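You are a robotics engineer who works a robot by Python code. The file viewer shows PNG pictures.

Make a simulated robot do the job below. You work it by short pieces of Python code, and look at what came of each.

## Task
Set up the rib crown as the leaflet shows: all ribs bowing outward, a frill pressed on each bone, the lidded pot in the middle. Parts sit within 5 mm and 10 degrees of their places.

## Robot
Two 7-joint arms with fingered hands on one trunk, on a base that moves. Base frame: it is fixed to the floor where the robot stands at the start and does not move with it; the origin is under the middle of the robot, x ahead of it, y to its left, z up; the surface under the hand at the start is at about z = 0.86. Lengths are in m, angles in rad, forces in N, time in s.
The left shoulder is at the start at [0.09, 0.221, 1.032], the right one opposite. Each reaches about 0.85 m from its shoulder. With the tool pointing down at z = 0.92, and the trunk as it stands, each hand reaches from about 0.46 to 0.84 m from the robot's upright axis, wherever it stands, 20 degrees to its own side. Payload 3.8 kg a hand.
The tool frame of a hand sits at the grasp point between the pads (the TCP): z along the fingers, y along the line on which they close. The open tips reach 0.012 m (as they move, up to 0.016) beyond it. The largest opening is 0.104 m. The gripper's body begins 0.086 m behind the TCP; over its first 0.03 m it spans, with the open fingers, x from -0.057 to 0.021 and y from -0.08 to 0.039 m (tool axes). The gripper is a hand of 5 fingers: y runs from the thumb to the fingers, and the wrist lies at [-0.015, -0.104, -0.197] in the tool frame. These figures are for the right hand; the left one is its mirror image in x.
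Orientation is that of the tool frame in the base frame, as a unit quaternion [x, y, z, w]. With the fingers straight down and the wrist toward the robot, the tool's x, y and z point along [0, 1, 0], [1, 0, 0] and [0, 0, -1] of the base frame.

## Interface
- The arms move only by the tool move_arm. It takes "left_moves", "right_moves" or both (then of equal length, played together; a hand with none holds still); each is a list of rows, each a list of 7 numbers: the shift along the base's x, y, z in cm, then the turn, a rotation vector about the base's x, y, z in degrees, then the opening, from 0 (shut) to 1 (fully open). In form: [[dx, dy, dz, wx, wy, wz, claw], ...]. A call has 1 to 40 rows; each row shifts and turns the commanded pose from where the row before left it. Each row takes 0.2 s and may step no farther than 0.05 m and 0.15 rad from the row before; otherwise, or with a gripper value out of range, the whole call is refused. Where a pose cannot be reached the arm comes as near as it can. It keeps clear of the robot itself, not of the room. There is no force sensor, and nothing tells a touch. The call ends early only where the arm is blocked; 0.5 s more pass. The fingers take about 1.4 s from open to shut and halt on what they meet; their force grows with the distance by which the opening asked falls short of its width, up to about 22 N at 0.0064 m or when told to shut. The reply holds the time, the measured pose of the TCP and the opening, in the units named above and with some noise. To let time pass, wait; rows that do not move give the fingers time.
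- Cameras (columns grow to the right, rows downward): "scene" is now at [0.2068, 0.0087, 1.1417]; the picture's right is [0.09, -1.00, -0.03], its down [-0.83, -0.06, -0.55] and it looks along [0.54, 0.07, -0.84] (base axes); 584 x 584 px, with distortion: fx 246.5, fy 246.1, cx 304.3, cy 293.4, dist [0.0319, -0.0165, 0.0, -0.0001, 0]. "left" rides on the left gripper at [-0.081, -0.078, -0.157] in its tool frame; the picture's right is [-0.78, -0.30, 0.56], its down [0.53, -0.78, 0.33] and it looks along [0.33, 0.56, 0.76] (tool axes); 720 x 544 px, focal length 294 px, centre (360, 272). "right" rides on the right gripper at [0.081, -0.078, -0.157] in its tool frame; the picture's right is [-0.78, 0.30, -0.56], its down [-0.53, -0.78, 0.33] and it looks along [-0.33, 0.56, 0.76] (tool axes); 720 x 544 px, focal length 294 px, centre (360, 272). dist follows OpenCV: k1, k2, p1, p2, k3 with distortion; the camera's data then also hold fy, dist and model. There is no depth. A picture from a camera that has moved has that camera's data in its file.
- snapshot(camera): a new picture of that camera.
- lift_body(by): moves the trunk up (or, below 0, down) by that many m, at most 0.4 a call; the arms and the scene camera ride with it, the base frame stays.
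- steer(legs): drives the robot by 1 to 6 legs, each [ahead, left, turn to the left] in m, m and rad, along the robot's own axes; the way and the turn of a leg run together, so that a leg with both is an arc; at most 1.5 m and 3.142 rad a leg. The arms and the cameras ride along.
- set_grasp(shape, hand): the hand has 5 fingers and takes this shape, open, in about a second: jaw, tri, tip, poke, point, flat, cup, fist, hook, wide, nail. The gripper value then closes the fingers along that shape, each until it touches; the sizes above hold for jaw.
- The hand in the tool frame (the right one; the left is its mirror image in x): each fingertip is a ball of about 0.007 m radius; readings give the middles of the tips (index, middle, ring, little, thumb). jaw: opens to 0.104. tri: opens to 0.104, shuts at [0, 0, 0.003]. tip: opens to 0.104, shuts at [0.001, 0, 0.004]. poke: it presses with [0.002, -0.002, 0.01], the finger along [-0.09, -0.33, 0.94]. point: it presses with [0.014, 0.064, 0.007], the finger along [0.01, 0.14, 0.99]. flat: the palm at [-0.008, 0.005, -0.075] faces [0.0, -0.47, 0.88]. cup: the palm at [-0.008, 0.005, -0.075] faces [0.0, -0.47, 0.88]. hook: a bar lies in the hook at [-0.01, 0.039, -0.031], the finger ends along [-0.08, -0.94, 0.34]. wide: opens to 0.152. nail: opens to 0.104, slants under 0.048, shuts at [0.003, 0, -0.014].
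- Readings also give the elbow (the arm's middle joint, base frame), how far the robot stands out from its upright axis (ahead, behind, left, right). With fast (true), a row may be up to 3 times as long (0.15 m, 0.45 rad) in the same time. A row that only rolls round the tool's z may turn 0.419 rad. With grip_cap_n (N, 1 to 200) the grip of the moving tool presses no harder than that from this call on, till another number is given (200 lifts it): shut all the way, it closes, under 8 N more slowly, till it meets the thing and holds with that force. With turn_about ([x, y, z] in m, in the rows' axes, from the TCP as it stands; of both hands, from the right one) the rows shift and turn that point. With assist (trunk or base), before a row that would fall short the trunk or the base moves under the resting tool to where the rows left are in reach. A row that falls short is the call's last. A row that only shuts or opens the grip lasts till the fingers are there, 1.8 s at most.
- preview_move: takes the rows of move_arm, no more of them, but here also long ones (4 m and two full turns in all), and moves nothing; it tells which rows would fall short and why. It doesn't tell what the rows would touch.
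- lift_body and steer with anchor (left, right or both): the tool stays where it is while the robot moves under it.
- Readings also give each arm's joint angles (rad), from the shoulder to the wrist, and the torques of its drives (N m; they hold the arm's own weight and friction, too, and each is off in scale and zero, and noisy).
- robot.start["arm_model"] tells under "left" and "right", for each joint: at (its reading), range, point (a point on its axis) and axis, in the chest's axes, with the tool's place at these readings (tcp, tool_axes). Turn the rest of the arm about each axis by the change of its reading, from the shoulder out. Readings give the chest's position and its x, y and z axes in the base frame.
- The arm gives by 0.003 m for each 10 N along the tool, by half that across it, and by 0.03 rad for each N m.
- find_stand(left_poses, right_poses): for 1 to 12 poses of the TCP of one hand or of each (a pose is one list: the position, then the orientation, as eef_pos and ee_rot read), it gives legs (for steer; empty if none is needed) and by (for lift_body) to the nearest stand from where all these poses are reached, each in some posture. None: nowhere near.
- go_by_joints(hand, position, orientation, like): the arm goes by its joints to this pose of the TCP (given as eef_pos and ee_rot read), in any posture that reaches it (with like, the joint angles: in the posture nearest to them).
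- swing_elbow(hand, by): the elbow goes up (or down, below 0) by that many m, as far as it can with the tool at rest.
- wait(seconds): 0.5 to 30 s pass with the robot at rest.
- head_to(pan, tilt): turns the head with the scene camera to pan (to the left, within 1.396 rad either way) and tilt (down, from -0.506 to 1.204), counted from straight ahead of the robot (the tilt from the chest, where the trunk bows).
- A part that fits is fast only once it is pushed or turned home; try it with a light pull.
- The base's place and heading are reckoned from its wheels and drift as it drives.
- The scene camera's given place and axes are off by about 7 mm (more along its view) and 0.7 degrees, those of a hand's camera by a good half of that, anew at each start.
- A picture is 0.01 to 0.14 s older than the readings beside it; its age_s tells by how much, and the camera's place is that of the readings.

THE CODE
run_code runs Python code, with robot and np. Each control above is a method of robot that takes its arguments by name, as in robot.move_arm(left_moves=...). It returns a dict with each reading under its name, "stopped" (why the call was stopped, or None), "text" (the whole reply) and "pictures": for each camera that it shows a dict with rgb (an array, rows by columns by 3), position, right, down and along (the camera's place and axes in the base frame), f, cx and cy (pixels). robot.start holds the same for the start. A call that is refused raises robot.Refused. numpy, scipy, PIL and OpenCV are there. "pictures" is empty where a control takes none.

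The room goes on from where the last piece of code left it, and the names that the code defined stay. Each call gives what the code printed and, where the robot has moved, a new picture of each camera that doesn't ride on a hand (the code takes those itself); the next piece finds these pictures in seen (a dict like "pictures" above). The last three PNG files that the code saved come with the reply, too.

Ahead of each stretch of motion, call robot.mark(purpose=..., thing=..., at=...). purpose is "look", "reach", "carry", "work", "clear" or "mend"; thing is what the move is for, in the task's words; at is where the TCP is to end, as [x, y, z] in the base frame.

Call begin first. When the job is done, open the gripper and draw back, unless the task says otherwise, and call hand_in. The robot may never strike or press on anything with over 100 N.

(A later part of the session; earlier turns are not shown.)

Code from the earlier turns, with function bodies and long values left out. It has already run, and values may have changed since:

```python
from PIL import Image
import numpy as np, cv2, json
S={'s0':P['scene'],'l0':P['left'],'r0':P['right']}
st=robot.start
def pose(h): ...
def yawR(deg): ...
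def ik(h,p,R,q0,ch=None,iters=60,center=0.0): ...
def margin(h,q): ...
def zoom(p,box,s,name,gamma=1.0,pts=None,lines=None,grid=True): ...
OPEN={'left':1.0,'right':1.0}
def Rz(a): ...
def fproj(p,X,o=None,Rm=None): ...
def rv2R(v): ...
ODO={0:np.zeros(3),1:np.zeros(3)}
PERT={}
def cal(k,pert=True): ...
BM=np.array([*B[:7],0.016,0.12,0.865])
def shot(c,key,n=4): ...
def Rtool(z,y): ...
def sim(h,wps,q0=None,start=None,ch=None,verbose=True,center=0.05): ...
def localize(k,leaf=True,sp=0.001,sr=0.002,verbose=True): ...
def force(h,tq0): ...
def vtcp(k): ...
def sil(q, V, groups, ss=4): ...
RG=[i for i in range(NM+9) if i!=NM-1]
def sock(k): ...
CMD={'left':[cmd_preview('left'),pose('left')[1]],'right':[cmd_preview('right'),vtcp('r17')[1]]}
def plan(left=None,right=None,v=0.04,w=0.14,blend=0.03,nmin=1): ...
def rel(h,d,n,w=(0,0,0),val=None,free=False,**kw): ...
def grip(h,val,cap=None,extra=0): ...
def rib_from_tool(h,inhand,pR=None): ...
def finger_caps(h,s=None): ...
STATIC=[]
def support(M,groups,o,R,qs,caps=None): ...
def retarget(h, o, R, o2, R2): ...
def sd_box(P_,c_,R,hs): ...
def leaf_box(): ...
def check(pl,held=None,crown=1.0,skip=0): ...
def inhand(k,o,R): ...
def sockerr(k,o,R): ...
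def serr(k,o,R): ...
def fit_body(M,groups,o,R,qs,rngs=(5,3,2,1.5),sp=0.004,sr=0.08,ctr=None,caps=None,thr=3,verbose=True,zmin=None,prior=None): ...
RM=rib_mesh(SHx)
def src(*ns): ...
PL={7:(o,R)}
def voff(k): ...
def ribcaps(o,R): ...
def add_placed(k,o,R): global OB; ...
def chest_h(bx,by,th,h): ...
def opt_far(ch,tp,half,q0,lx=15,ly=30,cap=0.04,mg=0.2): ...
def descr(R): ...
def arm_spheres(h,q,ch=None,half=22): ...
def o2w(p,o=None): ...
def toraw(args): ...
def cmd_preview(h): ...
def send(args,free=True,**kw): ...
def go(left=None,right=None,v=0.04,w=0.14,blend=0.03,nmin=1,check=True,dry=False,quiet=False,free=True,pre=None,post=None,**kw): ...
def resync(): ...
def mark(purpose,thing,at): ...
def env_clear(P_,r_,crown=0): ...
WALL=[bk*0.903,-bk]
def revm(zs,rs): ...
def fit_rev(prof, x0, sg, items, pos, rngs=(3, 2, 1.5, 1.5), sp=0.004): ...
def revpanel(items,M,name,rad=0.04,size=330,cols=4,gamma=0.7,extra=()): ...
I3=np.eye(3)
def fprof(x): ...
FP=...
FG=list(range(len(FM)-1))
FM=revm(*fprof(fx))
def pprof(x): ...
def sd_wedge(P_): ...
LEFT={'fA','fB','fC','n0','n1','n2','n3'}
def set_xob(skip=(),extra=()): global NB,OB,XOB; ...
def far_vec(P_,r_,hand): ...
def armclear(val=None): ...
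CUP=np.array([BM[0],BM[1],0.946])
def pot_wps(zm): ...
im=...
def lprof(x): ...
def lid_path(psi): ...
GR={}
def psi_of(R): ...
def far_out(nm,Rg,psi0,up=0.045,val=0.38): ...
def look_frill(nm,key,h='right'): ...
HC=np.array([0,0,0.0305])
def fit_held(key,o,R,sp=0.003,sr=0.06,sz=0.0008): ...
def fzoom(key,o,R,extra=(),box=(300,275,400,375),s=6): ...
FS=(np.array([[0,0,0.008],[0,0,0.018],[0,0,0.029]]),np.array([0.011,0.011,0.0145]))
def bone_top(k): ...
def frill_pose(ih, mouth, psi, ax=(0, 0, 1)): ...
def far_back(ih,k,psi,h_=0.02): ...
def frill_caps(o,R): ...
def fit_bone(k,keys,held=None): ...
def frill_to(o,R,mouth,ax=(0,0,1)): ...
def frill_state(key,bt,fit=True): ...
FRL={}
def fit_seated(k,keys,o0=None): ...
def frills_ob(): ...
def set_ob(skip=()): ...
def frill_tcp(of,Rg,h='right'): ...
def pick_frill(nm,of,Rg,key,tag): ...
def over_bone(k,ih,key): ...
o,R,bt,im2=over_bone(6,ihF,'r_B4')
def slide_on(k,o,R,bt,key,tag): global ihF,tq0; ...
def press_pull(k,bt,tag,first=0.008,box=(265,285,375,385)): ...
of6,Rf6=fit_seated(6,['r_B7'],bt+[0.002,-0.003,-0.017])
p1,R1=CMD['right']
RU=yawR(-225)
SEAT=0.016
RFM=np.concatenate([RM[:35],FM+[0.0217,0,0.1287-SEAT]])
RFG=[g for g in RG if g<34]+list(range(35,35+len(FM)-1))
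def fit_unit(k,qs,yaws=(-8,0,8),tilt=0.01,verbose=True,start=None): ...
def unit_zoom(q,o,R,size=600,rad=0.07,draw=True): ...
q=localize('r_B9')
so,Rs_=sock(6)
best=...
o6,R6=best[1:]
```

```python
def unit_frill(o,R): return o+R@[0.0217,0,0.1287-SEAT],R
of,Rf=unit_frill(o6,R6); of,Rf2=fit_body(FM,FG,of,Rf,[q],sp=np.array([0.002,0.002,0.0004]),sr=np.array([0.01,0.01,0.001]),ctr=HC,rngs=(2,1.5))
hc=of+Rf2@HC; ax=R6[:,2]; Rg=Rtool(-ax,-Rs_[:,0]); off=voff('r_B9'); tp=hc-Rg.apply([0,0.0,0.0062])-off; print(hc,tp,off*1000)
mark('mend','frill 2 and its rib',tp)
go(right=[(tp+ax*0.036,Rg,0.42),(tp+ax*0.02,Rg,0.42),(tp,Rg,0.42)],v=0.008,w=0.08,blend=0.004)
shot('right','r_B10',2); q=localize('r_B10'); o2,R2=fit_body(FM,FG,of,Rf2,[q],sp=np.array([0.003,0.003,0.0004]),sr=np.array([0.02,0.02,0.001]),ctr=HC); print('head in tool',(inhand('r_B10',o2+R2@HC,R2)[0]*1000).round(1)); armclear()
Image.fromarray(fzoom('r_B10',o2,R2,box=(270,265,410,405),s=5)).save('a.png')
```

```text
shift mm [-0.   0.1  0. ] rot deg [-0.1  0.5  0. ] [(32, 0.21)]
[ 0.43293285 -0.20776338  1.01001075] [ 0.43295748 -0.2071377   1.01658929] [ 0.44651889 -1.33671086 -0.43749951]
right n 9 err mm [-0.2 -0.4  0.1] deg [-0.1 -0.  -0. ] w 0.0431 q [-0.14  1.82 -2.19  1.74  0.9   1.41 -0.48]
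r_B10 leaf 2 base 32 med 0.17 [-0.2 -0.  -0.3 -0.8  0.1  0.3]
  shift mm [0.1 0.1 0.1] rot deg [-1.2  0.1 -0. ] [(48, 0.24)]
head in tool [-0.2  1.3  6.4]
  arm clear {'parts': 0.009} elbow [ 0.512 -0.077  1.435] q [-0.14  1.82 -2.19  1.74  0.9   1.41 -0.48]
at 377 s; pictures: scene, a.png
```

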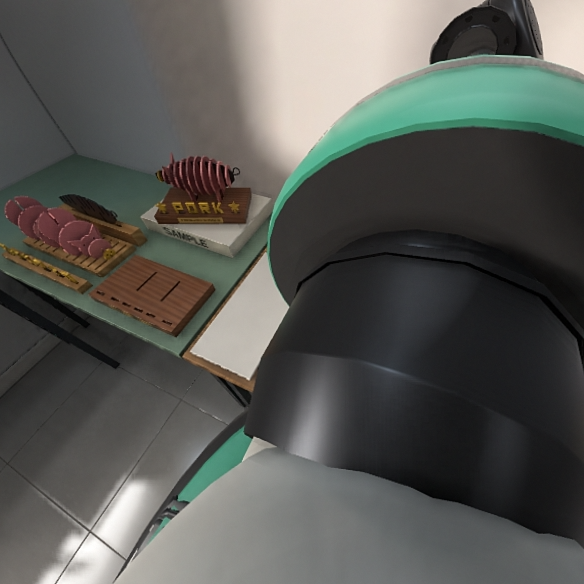

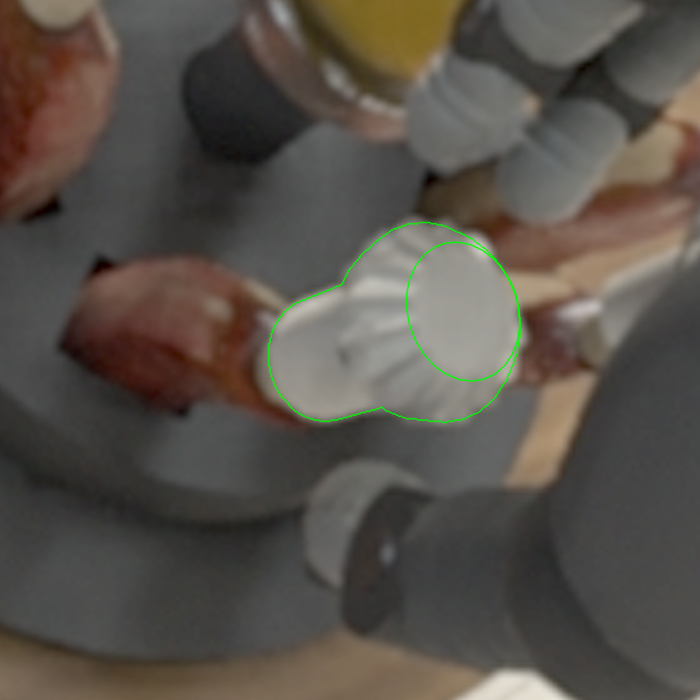

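```python
o6,R6=fit_unit(6,[q],yaws=(0,),tilt=0.02,start=(o6,R6))
grip('right',0,cap=8); tq0=np.array(st['right_joint torques'])
shot('right','r_B11',1); q=localize('r_B11',verbose=False); o6,R6=fit_unit(6,[q],yaws=(0,),tilt=0.02,start=(o6,R6)); a=unit_zoom(q,o6,R6,size=480,rad=0.055)
RUP=lambda k:rv2R(-0.008*sock(k)[1][:,1])@sock(k)[1]
yaw=serr(6,o6,R6)[1][2]; Rt=RUP(6)@Rz(yaw*0.5).as_matrix()
mark('mend','frill 2 and its rib (stood upright, light pull)',retarget('right',o6,R6,so+[0,0,-0.0239+0.004],Rt)[0])
go(right=[(*retarget('right',o6,R6,so+[0,0,-0.0239+0.004],Rt),0)],v=0.005,w=0.04,free=False,check=False)
shot('right','r_B12',1); q=localize('r_B12',verbose=False)
def fit_free(k,key,o,R,sp=0.002,sr=0.02):
    q=cal(key); cp=finger_caps('left',q['st'])+finger_caps('right',q['st'])
    o,R=fit_body(RFM,RFG,o,R,[q],sp=sp,sr=np.array([sr,sr,0.03]),ctr=[0.0217,0,0.143],zmin=0.896,caps=cp,rngs=(4,3,2,1.5)); sockerr(k,o,R); return o,R
ihU=inhand('r_B11',o6,R6); o6,R6=rib_from_tool('right',ihU,vtcp('r_B12')); sockerr(6,o6,R6); o6,R6=fit_free(6,'r_B12',o6,R6); print(st['right_grip_width'])
Image.fromarray(np.hstack([a,unit_zoom(q,o6,R6,size=480,rad=0.055),unit_zoom(q,o6,R6,size=480,rad=0.055,draw=False)])).save('a.png')
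```

```text
6  in socket frame mm (r,t,u) [ -3.    0.5 -22.8] rot deg [-1.1  7.7 -4.7]
right grip 0 w 0.0213 tips [[0.008, 0.0164, 0.004], [-0.0079, 0.0184, 0.0036], [0.0002, -0.019, 0.0019]] None
6  in socket frame mm (r,t,u) [ -3.4   0.2 -22.7] rot deg [-1.2  7.8 -4.9]
right n 6 err mm [-1.  -0.  -0.8] deg [-0.   0.1 -0.2] w 0.0176 q [-0.17  1.99 -2.1   1.97  0.9   1.16 -0.55]
  in socket frame mm (r,t,u) [ -0.9  -0.1 -21. ] rot deg [-0.  -0.5 -2.6]
  shift mm [-0.2 -2.9 -0.3] rot deg [ 1.3  0.3 -4. ] [(54, 0.15)]
  in socket frame mm (r,t,u) [ -1.5   0.9 -20.9] rot deg [ 0.4  0.7 -6.6]
0.0176
at 380 s; pictures: scene, a.png
```

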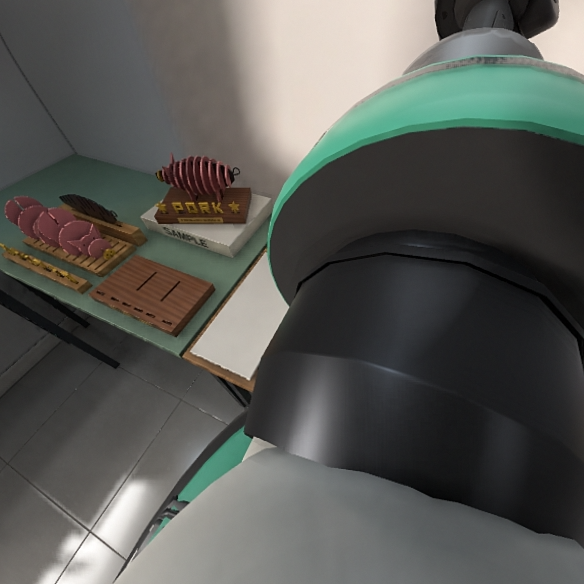

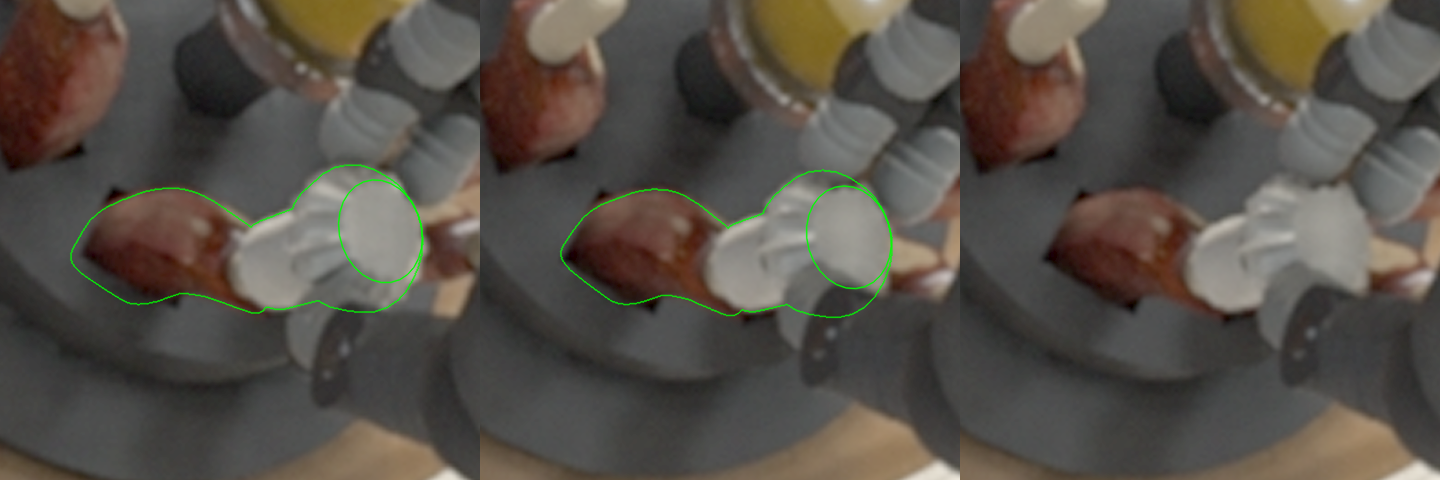

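```python
mark('mend','frill 2 and its rib',pose('right')[0]+[0,0,-0.003])
wp=retarget('right',o6,R6,so+Rs_[:,0]*-0.0003+[0,0,-0.0242],RUP(6)@Rz(-5).as_matrix())
go(right=[(*wp,0)],v=0.003,w=0.03,free=False,check=False); print(force('right',tq0).round(1))
grip('right',0.42)
shot('right','r_B13',3); q=localize('r_B13')
o6,R6=fit_unit(6,[q],verbose=2,tilt=0.02); Image.fromarray(np.hstack([unit_zoom(q,o6,R6,rad=0.055),unit_zoom(q,o6,R6,rad=0.055,draw=False)])).save('a.png')
```

```text
right n 2 err mm [-1.  -0.5  2.3] deg [-0.1 -0.  -0.1] w 0.0169 q [-0.18  2.01 -2.07  1.98  0.88  1.12 -0.55]
[ 1.3 -1.2  9.9]
right grip 0.42 w 0.045 tips [[0.0083, 0.0277, 0.0046], [-0.0094, 0.0286, 0.0042], [0.0015, -0.0301, 0.0029]] None
r_B13 leaf 3 base 42 med 0.16 [ 0.1 -1.7  0.4 -0.4  0.7  1.2]
     -8 0.47 [ -2.3   0.5 -23.9] [-0.8 -0.  -6.5]
     0 0.44 [ -2.2   0.6 -23.9] [-0.8 -0.1 -6.2]
     8 0.44 [ -1.7  -0.2 -23.9] [-0.9 -0.3 -5.1]
6  in socket frame mm (r,t,u) [ -2.3   0.5 -23.9] rot deg [-0.8 -0.  -6.5]
at 383 s; pictures: scene, a.png
```

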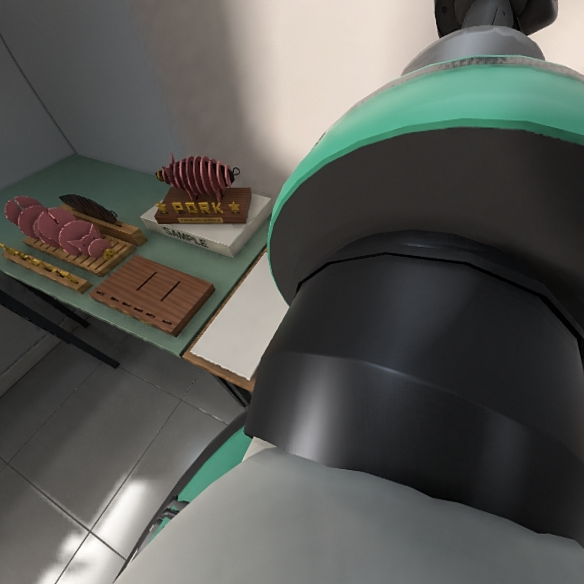

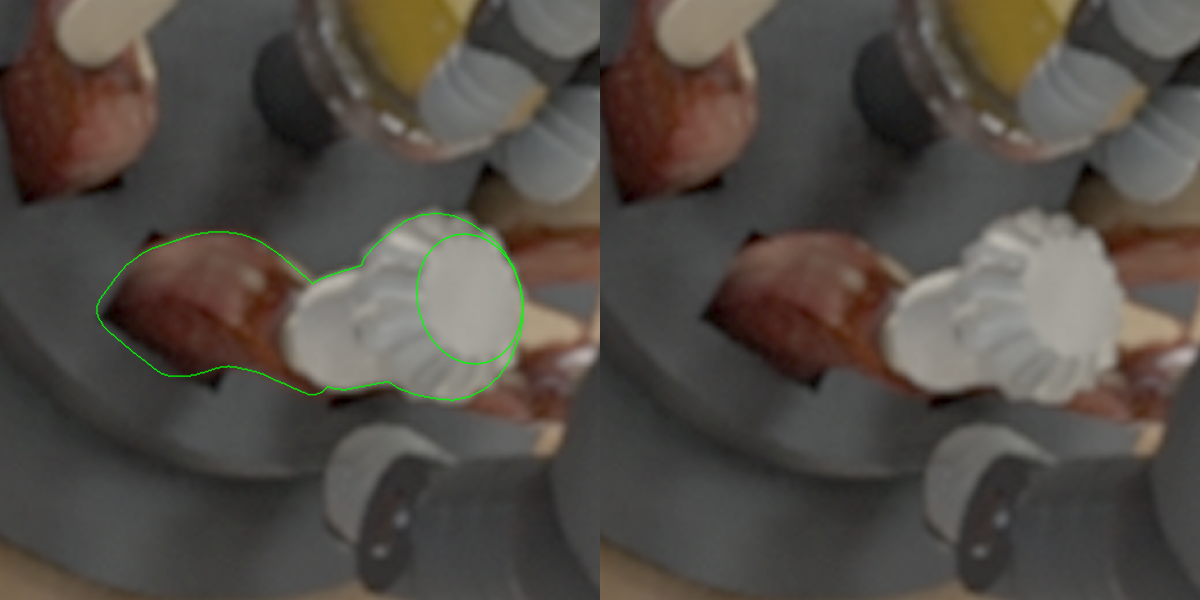

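```python
PL6=PL.pop(6); set_ob()
of,Rf=unit_frill(o6,R6); of,Rf=fit_body(FM,FG,of,Rf,[q],sp=np.array([0.002,0.002,0.0004]),sr=np.array([0.005,0.005,0.001]),ctr=HC,rngs=(2,1.5))
TC=np.array([0,0,0.015]); Rg=yawR(-232.8); tp=of+TC-Rg.apply([0,0.0005,0.008])-voff('r_B13')
qn,e=ik('right',tp,Rg,st['right_joint angles'])
for hf in (30,22,16): print(hf,{k:round(v,3) for k,v in env_clear(*arm_spheres('right',qn,None,hf)).items() if v<0.08})
PL[6]=PL6; set_ob(); print(tp,pose('right')[0])
```

```text
shift mm [ 0.  -0.2  0.1] rot deg [-0.  -0.1 -0. ] [(48, 0.18)]
30 {'parts': 0.006}
22 {'parts': 0.012}
16 {'parts': 0.016}
[ 0.42082158 -0.19320161  1.00608489] [ 0.41966545 -0.19213265  1.0203    ]
at 383 s; pictures: none, as the robot has not moved
```

```python
mark('work','frill 2 (light pull, held by its tube)',tp)
go(right=[(tp,Rg,0.4)],v=0.006,w=0.05,free=False,check=False)
grip('right',0,cap=10); tq0=np.array(st['right_joint torques'])
shot('right','r_B14',1); q=localize('r_B14',verbose=False); o6,R6=fit_unit(6,[q],yaws=(0,),tilt=0.02,start=(o6,R6)); ihU=inhand('r_B14',o6,R6)
go(right=[(*retarget('right',o6,R6,so+[0,0,-0.0239+0.006],RUP(6)@Rz(-1.5).as_matrix()),0)],v=0.004,w=0.04,free=False,check=False)
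shot('right','r_B15',1); q=localize('r_B15',verbose=False)
o6,R6=rib_from_tool('right',ihU,vtcp('r_B15')); sockerr(6,o6,R6); o6,R6=fit_free(6,'r_B15',o6,R6); print(st['right_grip_width'],st['right_fingertips'])
Image.fromarray(np.hstack([zoom(S[k],(255,265,405,385),4.6,None,0.6,grid=False) for k in ('r_B14','r_B15')])).save('a.png')
```

```text
right n 3 err mm [-1.6 -0.7 -0.1] deg [ 0.3 -0.  -0.1] w 0.0418 q [-0.15  1.92 -2.1   1.92  0.94  1.17 -0.52]
right grip 0 w 0.0144 tips [[0.0096, 0.0098, 0.0034], [-0.0092, 0.0131, 0.0042], [-0.0001, -0.0179, 0.0031]] None
6  in socket frame mm (r,t,u) [  0.2  -1.3 -23.9] rot deg [-1.6 -1.3 -5.5]
right n 2 err mm [-1.7  0.3 -0.1] deg [ 0.   0.2 -0.1] w 0.0115 q [-0.15  1.94 -2.1   1.92  0.9   1.18 -0.57]
  in socket frame mm (r,t,u) [ -0.2  -0.2 -17.9] rot deg [-0.2 -0.5 -1.6]
  shift mm [ 1.  -0.4  4.2] rot deg [-0.5  0.8  0.1] [(53, 0.2)]
  in socket frame mm (r,t,u) [  0.4  -2.1 -13.7] rot deg [-1.1 -0.4 -1.5]
0.0115 [[0.0084, 0.0076, 0.0039], [-0.009, 0.0115, 0.004], [-0.0244, -0.0065, -0.0646], [-0.0361, -0.0078, -0.0689], [0.0007, -0.0135, 0.0018]]
at 386 s; pictures: scene, a.png
```

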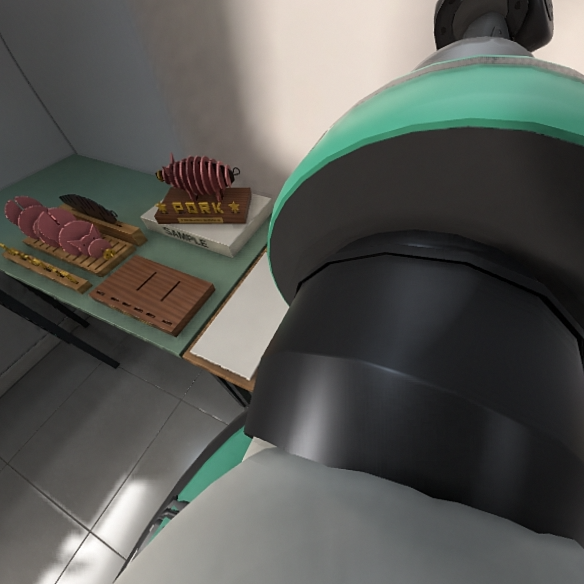

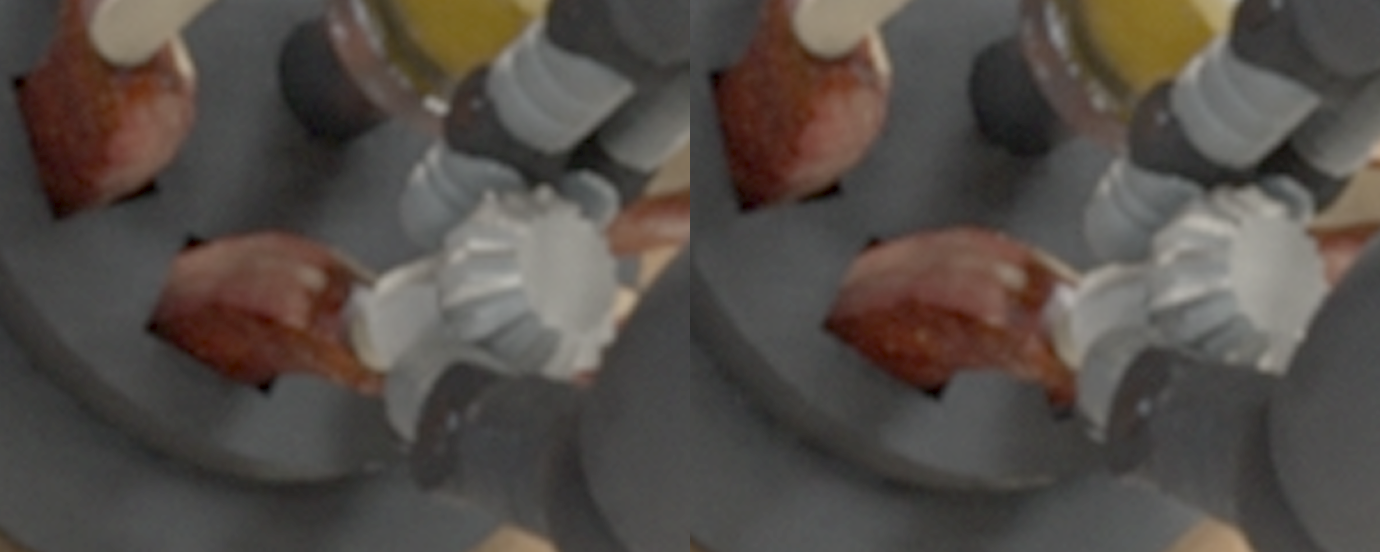

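```python
def set_down(first,lat=(0,0,0),thr=2.0,w=(0,0,0)):
    t0=np.array(st['right_joint torques']); rel('right',np.array(lat)+[0,0,-first],2,w=w); t1=np.array(st['right_joint torques']); print('  force',force('right',t0).round(1))
    for i in range(4):
        rel('right',[0,0,-0.002],1); F_=force('right',t1); print('  force',F_.round(1))
        if F_[2]>thr: break
mark('work','frill 2 (rib set down again)',pose('right')[0]+[0,0,-0.008])
set_down(0.005)
shot('right','r_B16',1); q=localize('r_B16',verbose=False); o6,R6=fit_unit(6,[q],yaws=(0,),tilt=0.02); Image.fromarray(unit_zoom(q,o6,R6,rad=0.055)).save('a.png')
```

```text
right moved mm [ 0.9 -0.5 -4.8] deg [ 0.1  0.  -0.1] w 0.0105 None
  force [-0.   0.6  1.1]
right moved mm [ 0.4 -0.8 -1.9] deg [-0.  0. -0.] w 0.0105 None
  force [ 0.2 -0.2 -0.7]
right moved mm [-1.1  0.4 -1.3] deg [ 0. -0.  0.] w 0.0115 None
  force [-0.1  0.3 -0.5]
right moved mm [ 0.7 -0.3 -1.4] deg [0. 0. 0.] w 0.0116 None
  force [-0.5 -0.2 -1. ]
right moved mm [ 0.7  0.2 -0.8] deg [-0.  0. -0.] w 0.0123 None
  force [-0.3 -0.6  3.6]
6  in socket frame mm (r,t,u) [ -0.2  -1.7 -23.9] rot deg [-0.5  0.  -0.8]
at 390 s; pictures: scene, a.png
```

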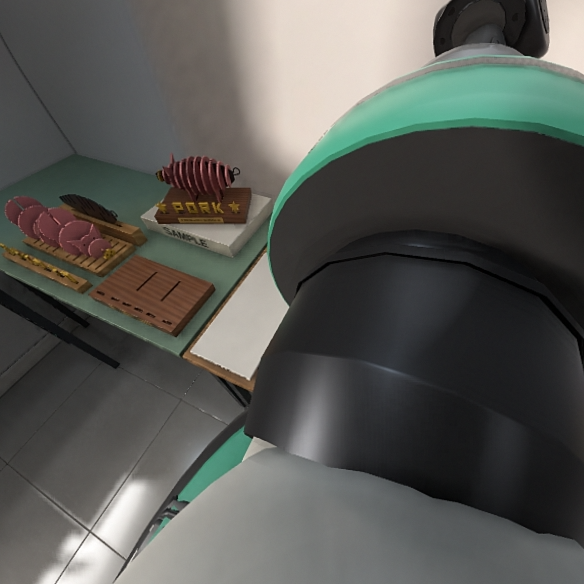

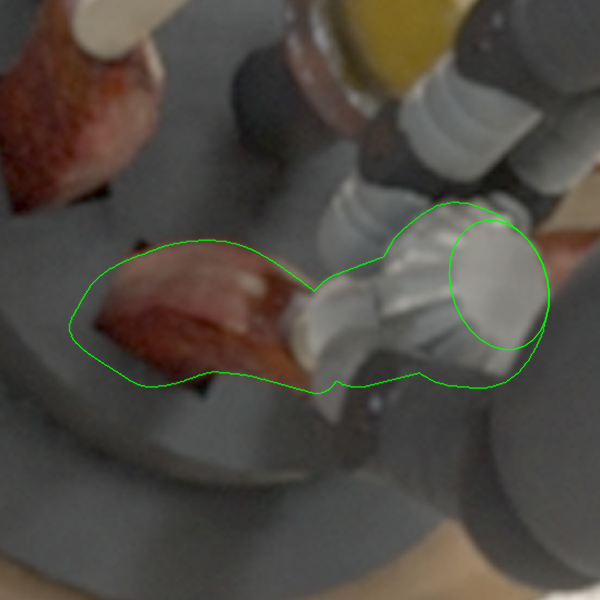

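```python
mark('clear','frill 2',pose('right')[0])
grip('right',0.4)
shot('right','r_B17',3); q=localize('r_B17',verbose=False); o6,R6=fit_unit(6,[q],tilt=0.02); PL[6]=(o6,R6); FRL[6]=unit_frill(o6,R6); add_placed(6,o6,R6); set_ob()
print('head in tool',(inhand('r_B17',FRL[6][0]+FRL[6][1]@HC,R6)[0]*1000).round(1))
Image.fromarray(np.hstack([unit_zoom(q,o6,R6,rad=0.055),zoom(q,(150,170,450,470),2,None,0.6,grid=False)])).save('a.png')
```

```text
right grip 0.4 w 0.0419 tips [[0.0089, 0.0276, 0.004], [-0.0095, 0.0277, 0.004], [0.0005, -0.0297, 0.0033]] None
6  in socket frame mm (r,t,u) [ -0.2  -1.6 -23.9] rot deg [-0.6 -0.1 -0.9]
head in tool [ -3.1   0.9 -14.6]
at 391 s; pictures: scene, a.png
```

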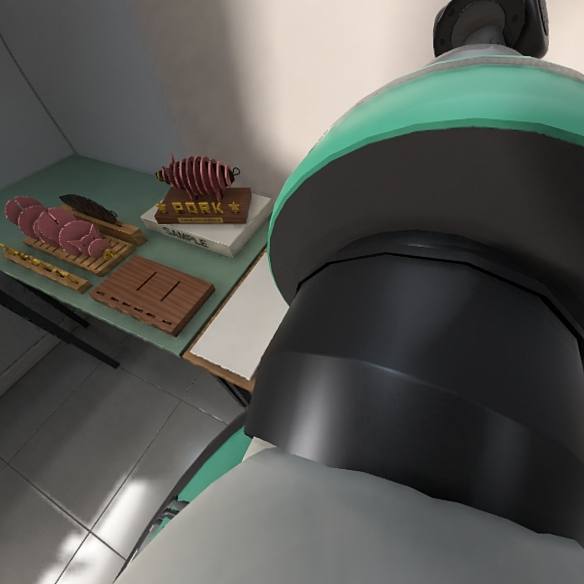

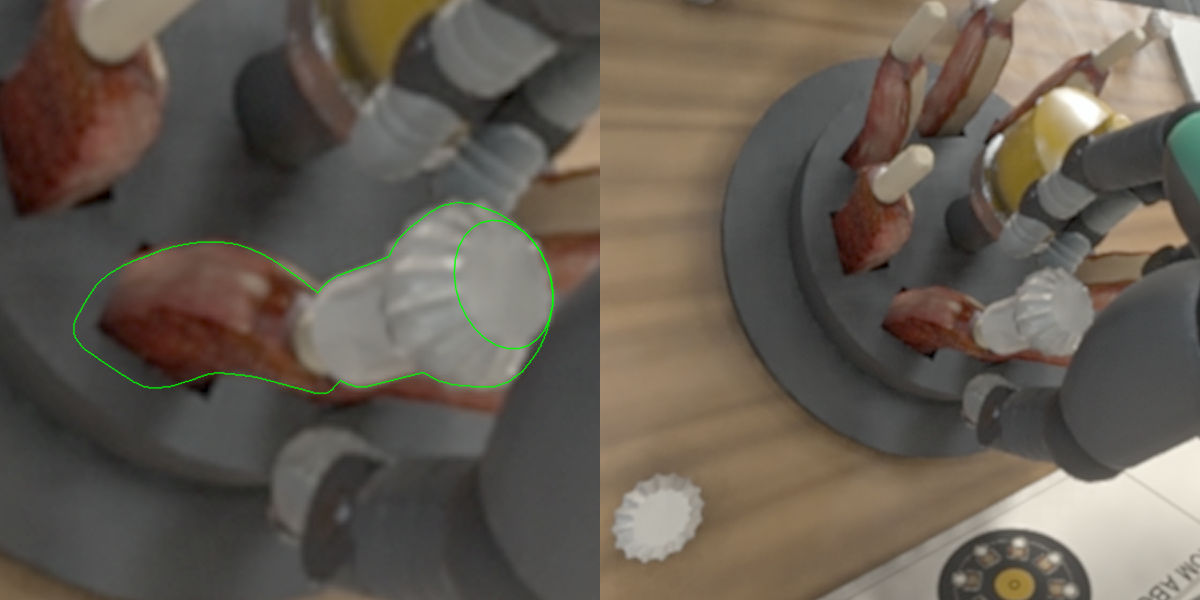

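```python
b=st['robot x, y, heading']; B_=o2w([b[0],b[1],0]); thw=np.degrees(b[2]+ODO[3][2]); print(B_,thw,st['trunk travel left (down, up)'])
set_ob(('fC',))
def far_vec(P_,r_,hand):
    a=np.minimum(sd_box(P_,*leaf_box()),sd_wedge(P_))-r_; b=(P_-WALL[0])@WALL[1]-r_
    dr=np.linalg.norm(P_[:,:2]-BM[:2],axis=1)-0.10; dz=P_[:,2]-1.022; c=np.linalg.norm(np.maximum(np.c_[dr,dz],0),axis=1)-r_-0.015
    return np.minimum(a,c),b
def multi2(ch,tp,half,psis,**kw):
    out=[]
    for psi in psis:
        for q0 in ([1.0,1.4,-1.7,0.6,-0.9,1.1],[-0.6,1.0,0.3,0.6,-0.5,0.8]):
            best=None
            for j7 in (-2,0,2):
                q,e=ik('right',tp,yawR(psi),np.r_[q0,j7],ch,iters=20,center=0.1)
                if best is None or e-0.01*margin('right',q)<best[0]: best=(e-0.01*margin('right',q),q)
            out.append(opt_far(ch,tp,half,best[1],**kw))
    return sorted(out,key=lambda r:-r[0])
tp=np.r_[FP['fC'][:2],0.879]
for stand in ((B_[0],B_[1],thw,0.25),(B_[0],B_[1],thw,0.18),(B_[0],B_[1],thw,0.12),(-0.03,-0.01,55,0.15),(-0.045,-0.01,40,0.12)):
    ch=chest_h(*stand); print(np.round(stand,3))
    for lx,ly in ((4,10),(8,25)):
        rs=multi2(ch,tp,30,(0,45),lx=lx,ly=ly); r=rs[0]; GR['fC',stand[2:],lx]=rs
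        print('  ',lx,ly,round(r[0],3),descr(r[2]),r[1].round(1),'| 2nd',round(rs[1][0],3),descr(rs[1][2]),rs[1][1].round(1))
```

```text
[ 0.00450682 -0.00776179  0.        ] 82.48072275372438 [-0.454, 0.003]
[ 0.005 -0.008 82.481  0.25 ]
   4 10 0.013 psi 1 ly(x) 9 lx(y) 3 [ 2.   2.4 -2.4  0.4 -0.5  0.7  2.1] | 2nd 0.013 psi 1 ly(x) 9 lx(y) 4 [ 2.   2.4 -2.4  0.4 -0.5  0.7  2.1]
   8 25 0.026 psi -21 ly(x) 25 lx(y) 8 [-1.   0.5  1.4  0.7 -1.3  0.5  2.7] | 2nd 0.026 psi -21 ly(x) 24 lx(y) 8 [-1.   0.5  1.4  0.7 -1.3  0.5  2.7]
[ 0.005 -0.008 82.481  0.18 ]
   4 10 0.018 psi 11 ly(x) 7 lx(y) 3 [ 1.8  2.4 -2.4  0.5 -0.2  0.8  2. ] | 2nd 0.016 psi 6 ly(x) 9 lx(y) 3 [-1.   0.7  1.8  0.5 -1.6  1.   2.3]
   8 25 0.021 psi 12 ly(x) 8 lx(y) 7 [-1.   0.7  1.8  0.4 -1.5  1.   2.1] | 2nd 0.017 psi -11 ly(x) 24 lx(y) 0 [-1.   0.7  1.8  0.5 -1.6  1.   2.7]
[ 0.005 -0.008 82.481  0.12 ]
   4 10 0.015 psi 8 ly(x) 10 lx(y) 3 [ 1.7  2.4 -2.4  0.5 -0.1  0.9  2.1] | 2nd -0.006 psi 24 ly(x) 0 lx(y) 3 [-1.   0.8  2.3  0.4 -2.1  1.3  1.9]
   8 25 0.019 psi 11 ly(x) 10 lx(y) 7 [ 1.8  2.4 -2.4  0.4 -0.   1.   2. ] | 2nd -0.006 psi 24 ly(x) 0 lx(y) 3 [-1.   0.8  2.3  0.4 -2.1  1.3  1.9]
[-0.03 -0.01 55.    0.15]
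   4 10 0.023 psi 50 ly(x) -10 lx(y) 3 [-0.5  1.5 -0.2  0.4 -0.1  1.   1.4] | 2nd 0.023 psi 50 ly(x) -10 lx(y) 3 [-0.5  1.4  0.1  0.4 -0.3  1.   1.5]
   8 25 0.041 psi 59 ly(x) -16 lx(y) 7 [-0.6  1.4 -0.1  0.4  0.1  1.1  1.2] | 2nd 0.028 psi -25 ly(x) 25 lx(y) 8 [ 1.1  1.9 -2.   1.2  0.6  0.1  2.2]
[-0.045 -0.01  40.     0.12 ]
   4 10 0.022 psi 25 ly(x) -5 lx(y) 1 [-1.   1.8  0.2  0.7 -0.2  0.6  2.1] | 2nd 0.02 psi -9 ly(x) 9 lx(y) 4 [-0.6  1.9 -0.3  0.9 -0.1  0.3  2.8]
   8 25 0.041 psi 61 ly(x) -19 lx(y) 7 [ 1.2  1.3 -1.5  0.4 -0.4  1.   1.3] | 2nd 0.025 psi -33 ly(x) 24 lx(y) -7 [ 0.7  1.5 -0.9  0.9 -1.4  0.6 -2.4]
at 391 s; pictures: none, as the robot has not moved
```

```python
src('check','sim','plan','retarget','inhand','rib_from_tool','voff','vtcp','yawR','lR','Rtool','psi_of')
print({k:np.round(v,4) for k,v in FP.items()}, LEFT)
for k in range(8): print(k,bone_top(k).round(4))
```

```text
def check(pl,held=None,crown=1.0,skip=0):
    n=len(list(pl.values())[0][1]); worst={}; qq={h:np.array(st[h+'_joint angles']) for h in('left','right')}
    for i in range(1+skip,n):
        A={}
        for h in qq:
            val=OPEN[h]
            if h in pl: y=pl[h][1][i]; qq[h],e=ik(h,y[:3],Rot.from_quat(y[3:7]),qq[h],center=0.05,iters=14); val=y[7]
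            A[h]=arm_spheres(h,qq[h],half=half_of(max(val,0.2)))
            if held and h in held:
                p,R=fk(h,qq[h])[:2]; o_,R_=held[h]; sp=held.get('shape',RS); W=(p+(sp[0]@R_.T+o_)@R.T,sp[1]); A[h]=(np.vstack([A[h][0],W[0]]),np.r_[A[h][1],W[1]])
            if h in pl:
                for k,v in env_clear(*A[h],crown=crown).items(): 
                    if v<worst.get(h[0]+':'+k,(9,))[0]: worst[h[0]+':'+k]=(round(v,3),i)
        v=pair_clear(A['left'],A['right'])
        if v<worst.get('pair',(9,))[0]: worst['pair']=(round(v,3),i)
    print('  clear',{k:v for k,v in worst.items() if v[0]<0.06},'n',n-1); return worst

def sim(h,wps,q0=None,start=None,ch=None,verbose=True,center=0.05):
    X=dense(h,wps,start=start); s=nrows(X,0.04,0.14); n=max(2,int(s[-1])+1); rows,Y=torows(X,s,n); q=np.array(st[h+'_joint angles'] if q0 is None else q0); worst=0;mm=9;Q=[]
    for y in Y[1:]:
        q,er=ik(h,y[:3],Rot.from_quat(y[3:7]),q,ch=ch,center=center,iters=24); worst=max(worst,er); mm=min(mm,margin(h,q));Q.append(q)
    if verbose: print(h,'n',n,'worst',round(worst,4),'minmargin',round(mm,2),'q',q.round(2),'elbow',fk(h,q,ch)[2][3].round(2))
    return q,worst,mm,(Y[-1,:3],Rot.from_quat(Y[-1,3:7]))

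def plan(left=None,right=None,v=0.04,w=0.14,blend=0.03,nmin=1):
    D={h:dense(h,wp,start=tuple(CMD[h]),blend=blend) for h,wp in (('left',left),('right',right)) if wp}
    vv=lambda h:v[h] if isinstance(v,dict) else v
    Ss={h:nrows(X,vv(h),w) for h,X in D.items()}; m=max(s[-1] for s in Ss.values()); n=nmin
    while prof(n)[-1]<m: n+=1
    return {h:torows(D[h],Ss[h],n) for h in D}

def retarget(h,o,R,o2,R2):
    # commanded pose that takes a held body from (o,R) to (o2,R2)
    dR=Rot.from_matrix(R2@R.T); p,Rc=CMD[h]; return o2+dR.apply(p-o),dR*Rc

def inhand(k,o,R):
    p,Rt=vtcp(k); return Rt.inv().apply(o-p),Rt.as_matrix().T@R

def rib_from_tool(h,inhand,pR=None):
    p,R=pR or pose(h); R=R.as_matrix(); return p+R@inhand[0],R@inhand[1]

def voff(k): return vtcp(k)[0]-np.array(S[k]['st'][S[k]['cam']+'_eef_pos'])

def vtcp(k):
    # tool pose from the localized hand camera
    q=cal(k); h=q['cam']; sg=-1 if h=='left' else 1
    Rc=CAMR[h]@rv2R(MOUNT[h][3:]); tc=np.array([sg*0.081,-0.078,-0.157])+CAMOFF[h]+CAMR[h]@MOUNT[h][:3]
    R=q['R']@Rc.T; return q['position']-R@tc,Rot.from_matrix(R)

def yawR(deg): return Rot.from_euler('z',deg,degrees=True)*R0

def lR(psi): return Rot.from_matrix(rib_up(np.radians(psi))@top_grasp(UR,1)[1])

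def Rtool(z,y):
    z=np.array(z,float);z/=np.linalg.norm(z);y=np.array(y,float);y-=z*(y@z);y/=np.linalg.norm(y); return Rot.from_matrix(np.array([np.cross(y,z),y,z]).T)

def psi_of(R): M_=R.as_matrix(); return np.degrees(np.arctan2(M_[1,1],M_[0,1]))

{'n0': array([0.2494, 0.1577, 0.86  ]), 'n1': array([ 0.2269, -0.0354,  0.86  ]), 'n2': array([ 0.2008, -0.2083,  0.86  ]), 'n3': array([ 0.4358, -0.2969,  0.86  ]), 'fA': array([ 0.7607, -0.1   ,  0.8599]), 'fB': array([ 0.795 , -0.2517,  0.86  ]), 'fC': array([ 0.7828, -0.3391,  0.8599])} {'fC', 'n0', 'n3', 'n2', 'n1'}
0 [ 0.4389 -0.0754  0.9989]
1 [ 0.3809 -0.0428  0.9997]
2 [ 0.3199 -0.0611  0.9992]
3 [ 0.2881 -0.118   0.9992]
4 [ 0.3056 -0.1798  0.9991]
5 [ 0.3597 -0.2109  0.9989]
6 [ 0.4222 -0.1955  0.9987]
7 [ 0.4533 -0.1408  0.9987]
at 391 s; pictures: none, as the robot has not moved
```

```python
GZ=0.021
def frill_tcp(of,Rg,h='right'): return of+np.array([0,0,GZ])
def frill_to(o,R,mouth,ax=(0,0,1),h='right'):
    a=R[:,2]; v=np.cross(a,ax); dR=rv2R(v/max(np.linalg.norm(v),1e-9)*np.arcsin(min(1,np.linalg.norm(v)))); return retarget(h,o,R,np.array(mouth),dR@R)
p,R_=pose('right'); print(p.round(4),round(psi_of(R_),1),R_.as_matrix()[:,2].round(3),np.round(st['right_joint angles'],2))
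print(CMD['right'][0].round(4))
of=FP['n3']
for psi in (-240,-250,-260,-270):
    Rg=yawR(psi)
    wps=[(CMD['right'][0]+[0,0,0.045],CMD['right'][1],0.4),(of+[0,-0.0,0.17],Rg,0.4),(of+[0,0,0.07],Rg,0.4),(of+[0,0,GZ],Rg,0.4)]
    print(psi); q,w_,mm,end=sim('right',wps)
    pl=plan(right=wps); check(pl,skip=2)
    sim('right',[(of+[0,0,0.16],Rg,0),(bone_top(5)+[0,0,0.04],Rg,0),(bone_top(5)+[0,0,0.0],Rg,0)],q0=q,start=end)
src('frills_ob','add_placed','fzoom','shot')
```

```text
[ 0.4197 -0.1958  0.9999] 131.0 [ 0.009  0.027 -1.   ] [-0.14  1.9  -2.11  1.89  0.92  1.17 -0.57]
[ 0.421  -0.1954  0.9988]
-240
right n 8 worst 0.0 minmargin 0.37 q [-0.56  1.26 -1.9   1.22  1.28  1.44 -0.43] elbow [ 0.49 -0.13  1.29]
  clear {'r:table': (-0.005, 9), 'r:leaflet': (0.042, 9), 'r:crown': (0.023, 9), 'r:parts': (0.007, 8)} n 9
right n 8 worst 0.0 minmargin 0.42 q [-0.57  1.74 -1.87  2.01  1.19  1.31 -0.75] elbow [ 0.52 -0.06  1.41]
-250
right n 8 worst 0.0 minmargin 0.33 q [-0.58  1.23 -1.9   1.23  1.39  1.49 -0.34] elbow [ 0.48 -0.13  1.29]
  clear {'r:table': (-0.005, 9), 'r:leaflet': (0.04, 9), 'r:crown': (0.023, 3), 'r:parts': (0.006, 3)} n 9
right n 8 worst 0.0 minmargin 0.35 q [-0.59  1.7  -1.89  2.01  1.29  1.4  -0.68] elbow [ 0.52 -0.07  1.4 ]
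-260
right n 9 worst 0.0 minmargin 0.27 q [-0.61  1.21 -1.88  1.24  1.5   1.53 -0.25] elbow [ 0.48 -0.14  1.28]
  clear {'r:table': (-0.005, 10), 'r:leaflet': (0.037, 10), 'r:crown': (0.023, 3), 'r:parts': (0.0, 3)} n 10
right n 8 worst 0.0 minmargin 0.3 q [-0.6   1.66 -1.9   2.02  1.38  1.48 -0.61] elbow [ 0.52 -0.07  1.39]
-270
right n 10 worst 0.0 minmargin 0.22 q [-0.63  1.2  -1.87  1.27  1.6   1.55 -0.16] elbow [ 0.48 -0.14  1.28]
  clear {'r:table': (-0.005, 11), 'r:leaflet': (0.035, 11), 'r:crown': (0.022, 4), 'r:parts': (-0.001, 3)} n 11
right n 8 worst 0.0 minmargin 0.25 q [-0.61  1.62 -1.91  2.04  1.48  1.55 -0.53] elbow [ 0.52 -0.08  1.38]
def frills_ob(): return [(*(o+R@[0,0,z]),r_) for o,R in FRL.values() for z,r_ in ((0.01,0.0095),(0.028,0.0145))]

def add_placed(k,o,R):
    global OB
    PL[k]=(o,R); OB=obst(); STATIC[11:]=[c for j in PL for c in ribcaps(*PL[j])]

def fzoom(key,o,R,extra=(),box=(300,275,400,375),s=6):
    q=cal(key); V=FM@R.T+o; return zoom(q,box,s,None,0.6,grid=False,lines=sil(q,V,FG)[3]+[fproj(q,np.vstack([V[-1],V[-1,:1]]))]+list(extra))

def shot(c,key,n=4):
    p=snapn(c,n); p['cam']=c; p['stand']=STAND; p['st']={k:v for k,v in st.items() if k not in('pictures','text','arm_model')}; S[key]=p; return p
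at 391 s; pictures: none, as the robot has not moved
```

```python
of=FP['n3']; Rg=yawR(-258)
p0,R0c=CMD['right']
mark('clear','frill on bone 6',p0+[0,0,0.055])
wps=[(p0+[0,0,0.058],R0c,0.4),(of+[0.0,0.0,0.185],Rg,0.4),(of+[0,0,0.075],Rg,0.4)]
pl=plan(right=wps,v=0.03,blend=0.02); check(pl,skip=2)
mark('reach','frill',of+[0,0,GZ])
go(right=wps,v=0.03,blend=0.02); armclear()
o_=look_frill('n3','rN3'); print(o_.round(4),((o_-of)*1000).round(1))
Image.fromarray(S['rN3']['rgb']).save('b.png')
```

```text
clear {'r:table': (0.049, 11), 'r:crown': (0.027, 11), 'r:parts': (0.013, 4)} n 11
right n 11 err mm [-2.7  1.2  0.4] deg [0.3 0.2 0.4] w 0.0417 q [-0.56  1.35 -2.01  1.42  1.46  1.61 -0.34]
  arm clear {'table': 0.05, 'leaflet': 0.067, 'parts': 0.025} elbow [ 0.493 -0.122  1.311] q [-0.56  1.35 -2.01  1.42  1.46  1.61 -0.34]
  shift mm [-0.4 -0.4 -0. ] rot deg [ 0.  0. -0.] [(38, 0.3)]
[ 0.4354 -0.2973  0.86  ] [-0.5 -0.4 -0. ]
at 394 s; pictures: scene, a.png, b.png
```

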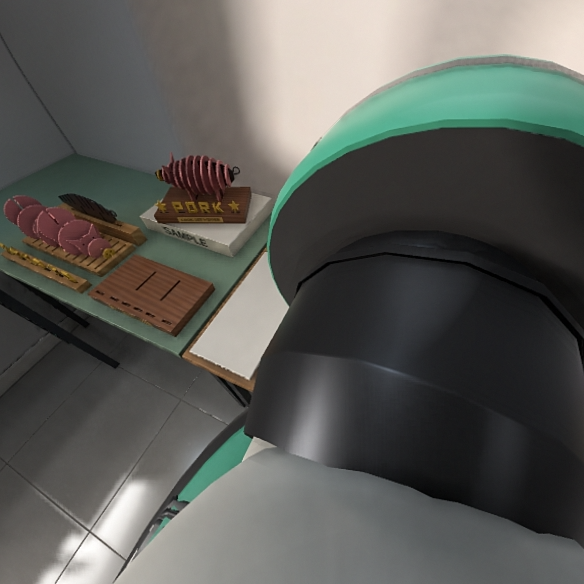

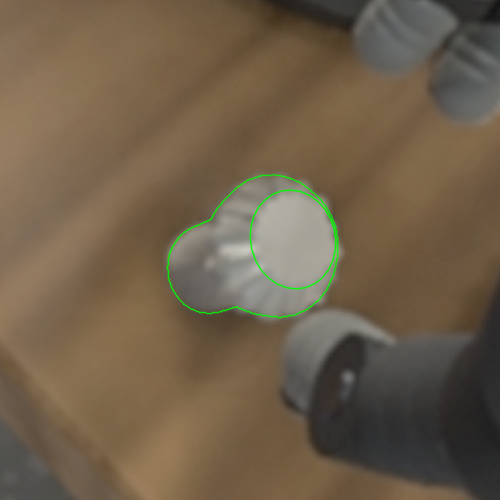

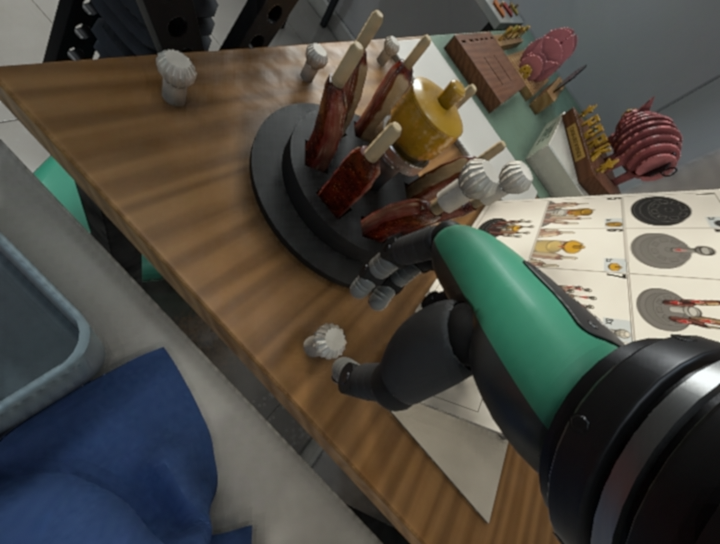

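```python
def pick_frill(nm,of,Rg,key,tag,h='right',loc=True):
    t=h[0]+tag; tp=frill_tcp(of,Rg)-voff(key)
    go(**{h:[(tp+[0,0,0.025],Rg,0.4),(tp,Rg,0.4)]},v=0.012,blend=0.005)
    shot(h,t+'a',1); (localize(t+'a',verbose=False) if loc else None); o2,_=fit_body(FM,FG,of,I3,[cal(t+'a')],sp=np.array([0.004,0.004,0.0003]),sr=0.001,verbose=False); tc=inhand(t+'a',o2+[0,0,GZ],I3)[0]; print('  tube in tool',(tc*1000).round(1))
    assert abs(tc[0])<0.0035 and abs(tc[1])<0.004
    grip(h,0,cap=10); assert 0.010<st[h+'_grip_width']<0.03
    shot(h,t+'b',1); PERT[t+'b']=PERT.get(t+'a',np.zeros(6)); o3,R3=fit_held(t+'b',o2,I3); ih=inhand(t+'b',o3,R3); print('  mouth in tool',(ih[0]*1000).round(1),'axis',ih[1][:,2].round(3))
    LEFT.discard(nm); set_ob(); return ih,fzoom(t+'b',o3,R3,s=5)
ih,im=pick_frill('n3',o_,Rg,'rN3','N3'); Image.fromarray(im).save('a.png')
```

```text
right n 6 err mm [-0.7  0.5 -0.5] deg [ 0.2  0.1 -0.1] w 0.0417 q [-0.55  1.22 -1.97  1.26  1.5   1.54 -0.28]
  tube in tool [-1.8 -0.8 -0.8]
right grip 0 w 0.0083 tips [[0.0087, 0.0076, 0.0041], [-0.0095, 0.0109, 0.0042], [-0.0001, -0.0145, 0.0028]] None
Traceback (most recent call last):
  File "code215", line 9, in <module>
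    ih,im=pick_frill('n3',o_,Rg,'rN3','N3'); Image.fromarray(im).save('a.png')
          ~~~~~~~~~~^^^^^^^^^^^^^^^^^^^^^^^
  File "code215", line 6, in pick_frill
    grip(h,0,cap=10); assert 0.010<st[h+'_grip_width']<0.03
                             ^^^^^^^^^^^^^^^^^^^^^^^^^^^^^^
AssertionError
at 397 s; pictures: scene
```

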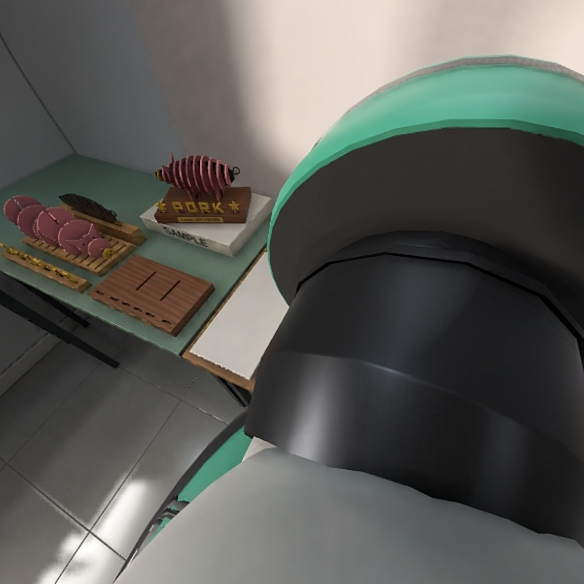

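```python
t='rN3'; shot('right',t+'b',2); PERT[t+'b']=PERT.get(t+'a',np.zeros(6)); o3,R3=fit_held(t+'b',o_,I3); ih=inhand(t+'b',o3,R3); print('  mouth in tool',(ih[0]*1000).round(1),'axis',ih[1][:,2].round(3))
Image.fromarray(np.hstack([fzoom(t+'a',o_,I3,s=6),fzoom(t+'b',o3,R3,s=6)])).save('a.png')
print([(k,S[k]['st']['right_grip_width'],S[k]['st']['right_fingertips'][:2],S[k]['st']['right_fingertips'][4]) for k in list(S)[-12:] if S[k]['cam']=='right'])
```

```text
shift mm [0.9 1.3 0.1] rot deg [-4.3  2.1  0. ] [(17, 0.09)]
  mouth in tool [-1.1 -1.3 19.8] axis [-0.05   0.068 -0.996]
[('r_B9', 0.0431, [[0.01, 0.0294, 0.0037], [-0.0089, 0.0288, 0.0039]], [-0.0001, -0.0291, 0.0032]), ('r_B10', 0.0431, [[0.01, 0.0294, 0.0037], [-0.0089, 0.0288, 0.0039]], [-0.0001, -0.0291, 0.0032]), ('r_B11', 0.0213, [[0.008, 0.0164, 0.004], [-0.0079, 0.0184, 0.0036]], [0.0002, -0.019, 0.0019]), ('r_B12', 0.0176, [[0.008, 0.0133, 0.0039], [-0.0091, 0.0148, 0.0043]], [-0.0006, -0.0151, 0.0031]), ('r_B13', 0.045, [[0.0083, 0.0277, 0.0046], [-0.0094, 0.0286, 0.0042]], [0.0015, -0.0301, 0.0029]), ('r_B14', 0.0144, [[0.0096, 0.0098, 0.0034], [-0.0092, 0.0131, 0.0042]], [-0.0001, -0.0179, 0.0031]), ('r_B15', 0.0115, [[0.0084, 0.0076, 0.0039], [-0.009, 0.0115, 0.004]], [0.0007, -0.0135, 0.0018]), ('r_B16', 0.0123, [[0.0089, 0.0068, 0.0034], [-0.009, 0.0115, 0.004]], [0.0004, -0.0135, 0.0023]), ('r_B17', 0.0419, [[0.0089, 0.0276, 0.004], [-0.0095, 0.0277, 0.004]], [0.0005, -0.0297, 0.0033]), ('rN3', 0.0417, [[0.0089, 0.0276, 0.004], [-0.0095, 0.0277, 0.004]], [0.0005, -0.0297, 0.0033]), ('rN3a', 0.0417, [[0.0089, 0.0276, 0.004], [-0.0095, 0.0277, 0.004]], [0.0005, -0.0297, 0.0033]), ('rN3b', 0.0083, [[0.0087, 0.0076, 0.0041], [-0.0095, 0.0109, 0.0042]], [-0.0001, -0.0145, 0.0028])]
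at 397 s; pictures: a.png
```

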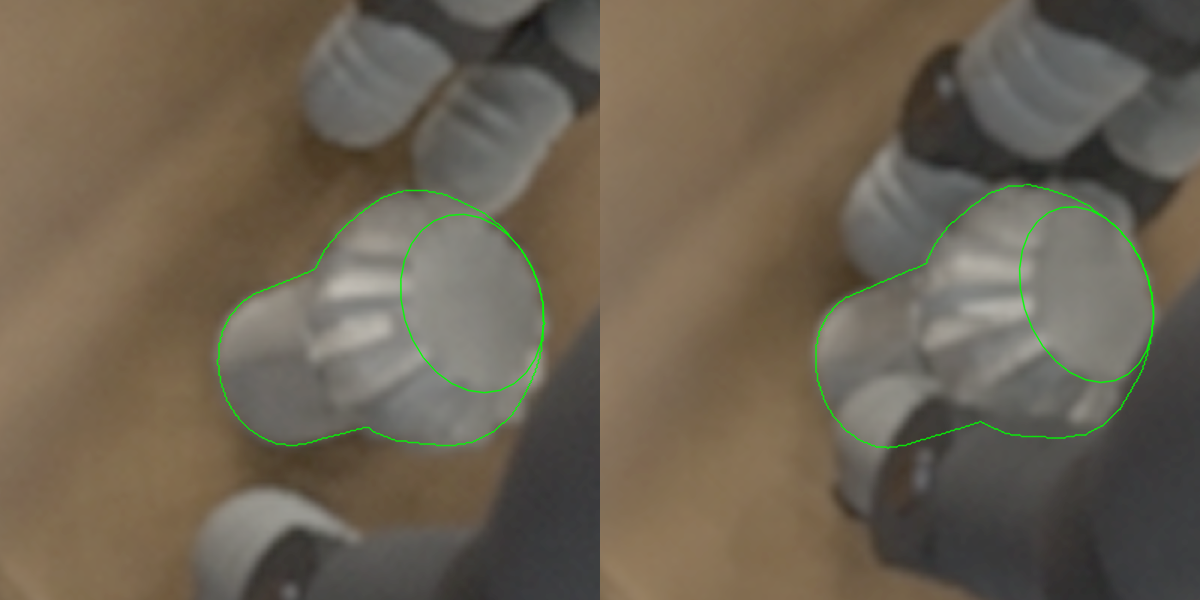

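```python
LEFT.discard('n3'); set_ob()
def carry_to(k,ih,psi,h='right',up=0.02,via=None,lift=0.16,dry=False):
    bt=bone_top(k); pe,Re=frill_pose(ih,bt+[0,0,up],psi); p0,Rc=CMD[h]
    zt=max(pe[2]+0.015,0)
    wps=[(np.array([p0[0],p0[1],p0[2]+0.06]),Rc,0)]+(via or [])+[(np.r_[0.7*p0[:2]+0.3*pe[:2],zt],Re,0),(np.r_[pe[:2],zt],Re,0),(pe,Re,0)]
    pl=plan(**{h:wps},v=0.03,blend=0.02); check(pl,held={h:ih,'shape':FS},crown=0,skip=1)
    if dry: sim(h,wps); return
    mark('carry','frill',pe); go(**{h:wps},v=0.03,blend=0.02)
carry_to(5,ih,-258,dry=True)
```

```text
clear {'r:table': (0.03, 2), 'r:parts': (0.017, 11)} n 11
right n 7 worst 0.0 minmargin 0.23 q [-0.64  1.68 -1.97  2.05  1.3   1.63 -0.69] elbow [ 0.52 -0.07  1.39]
at 397 s; pictures: none, as the robot has not moved
```

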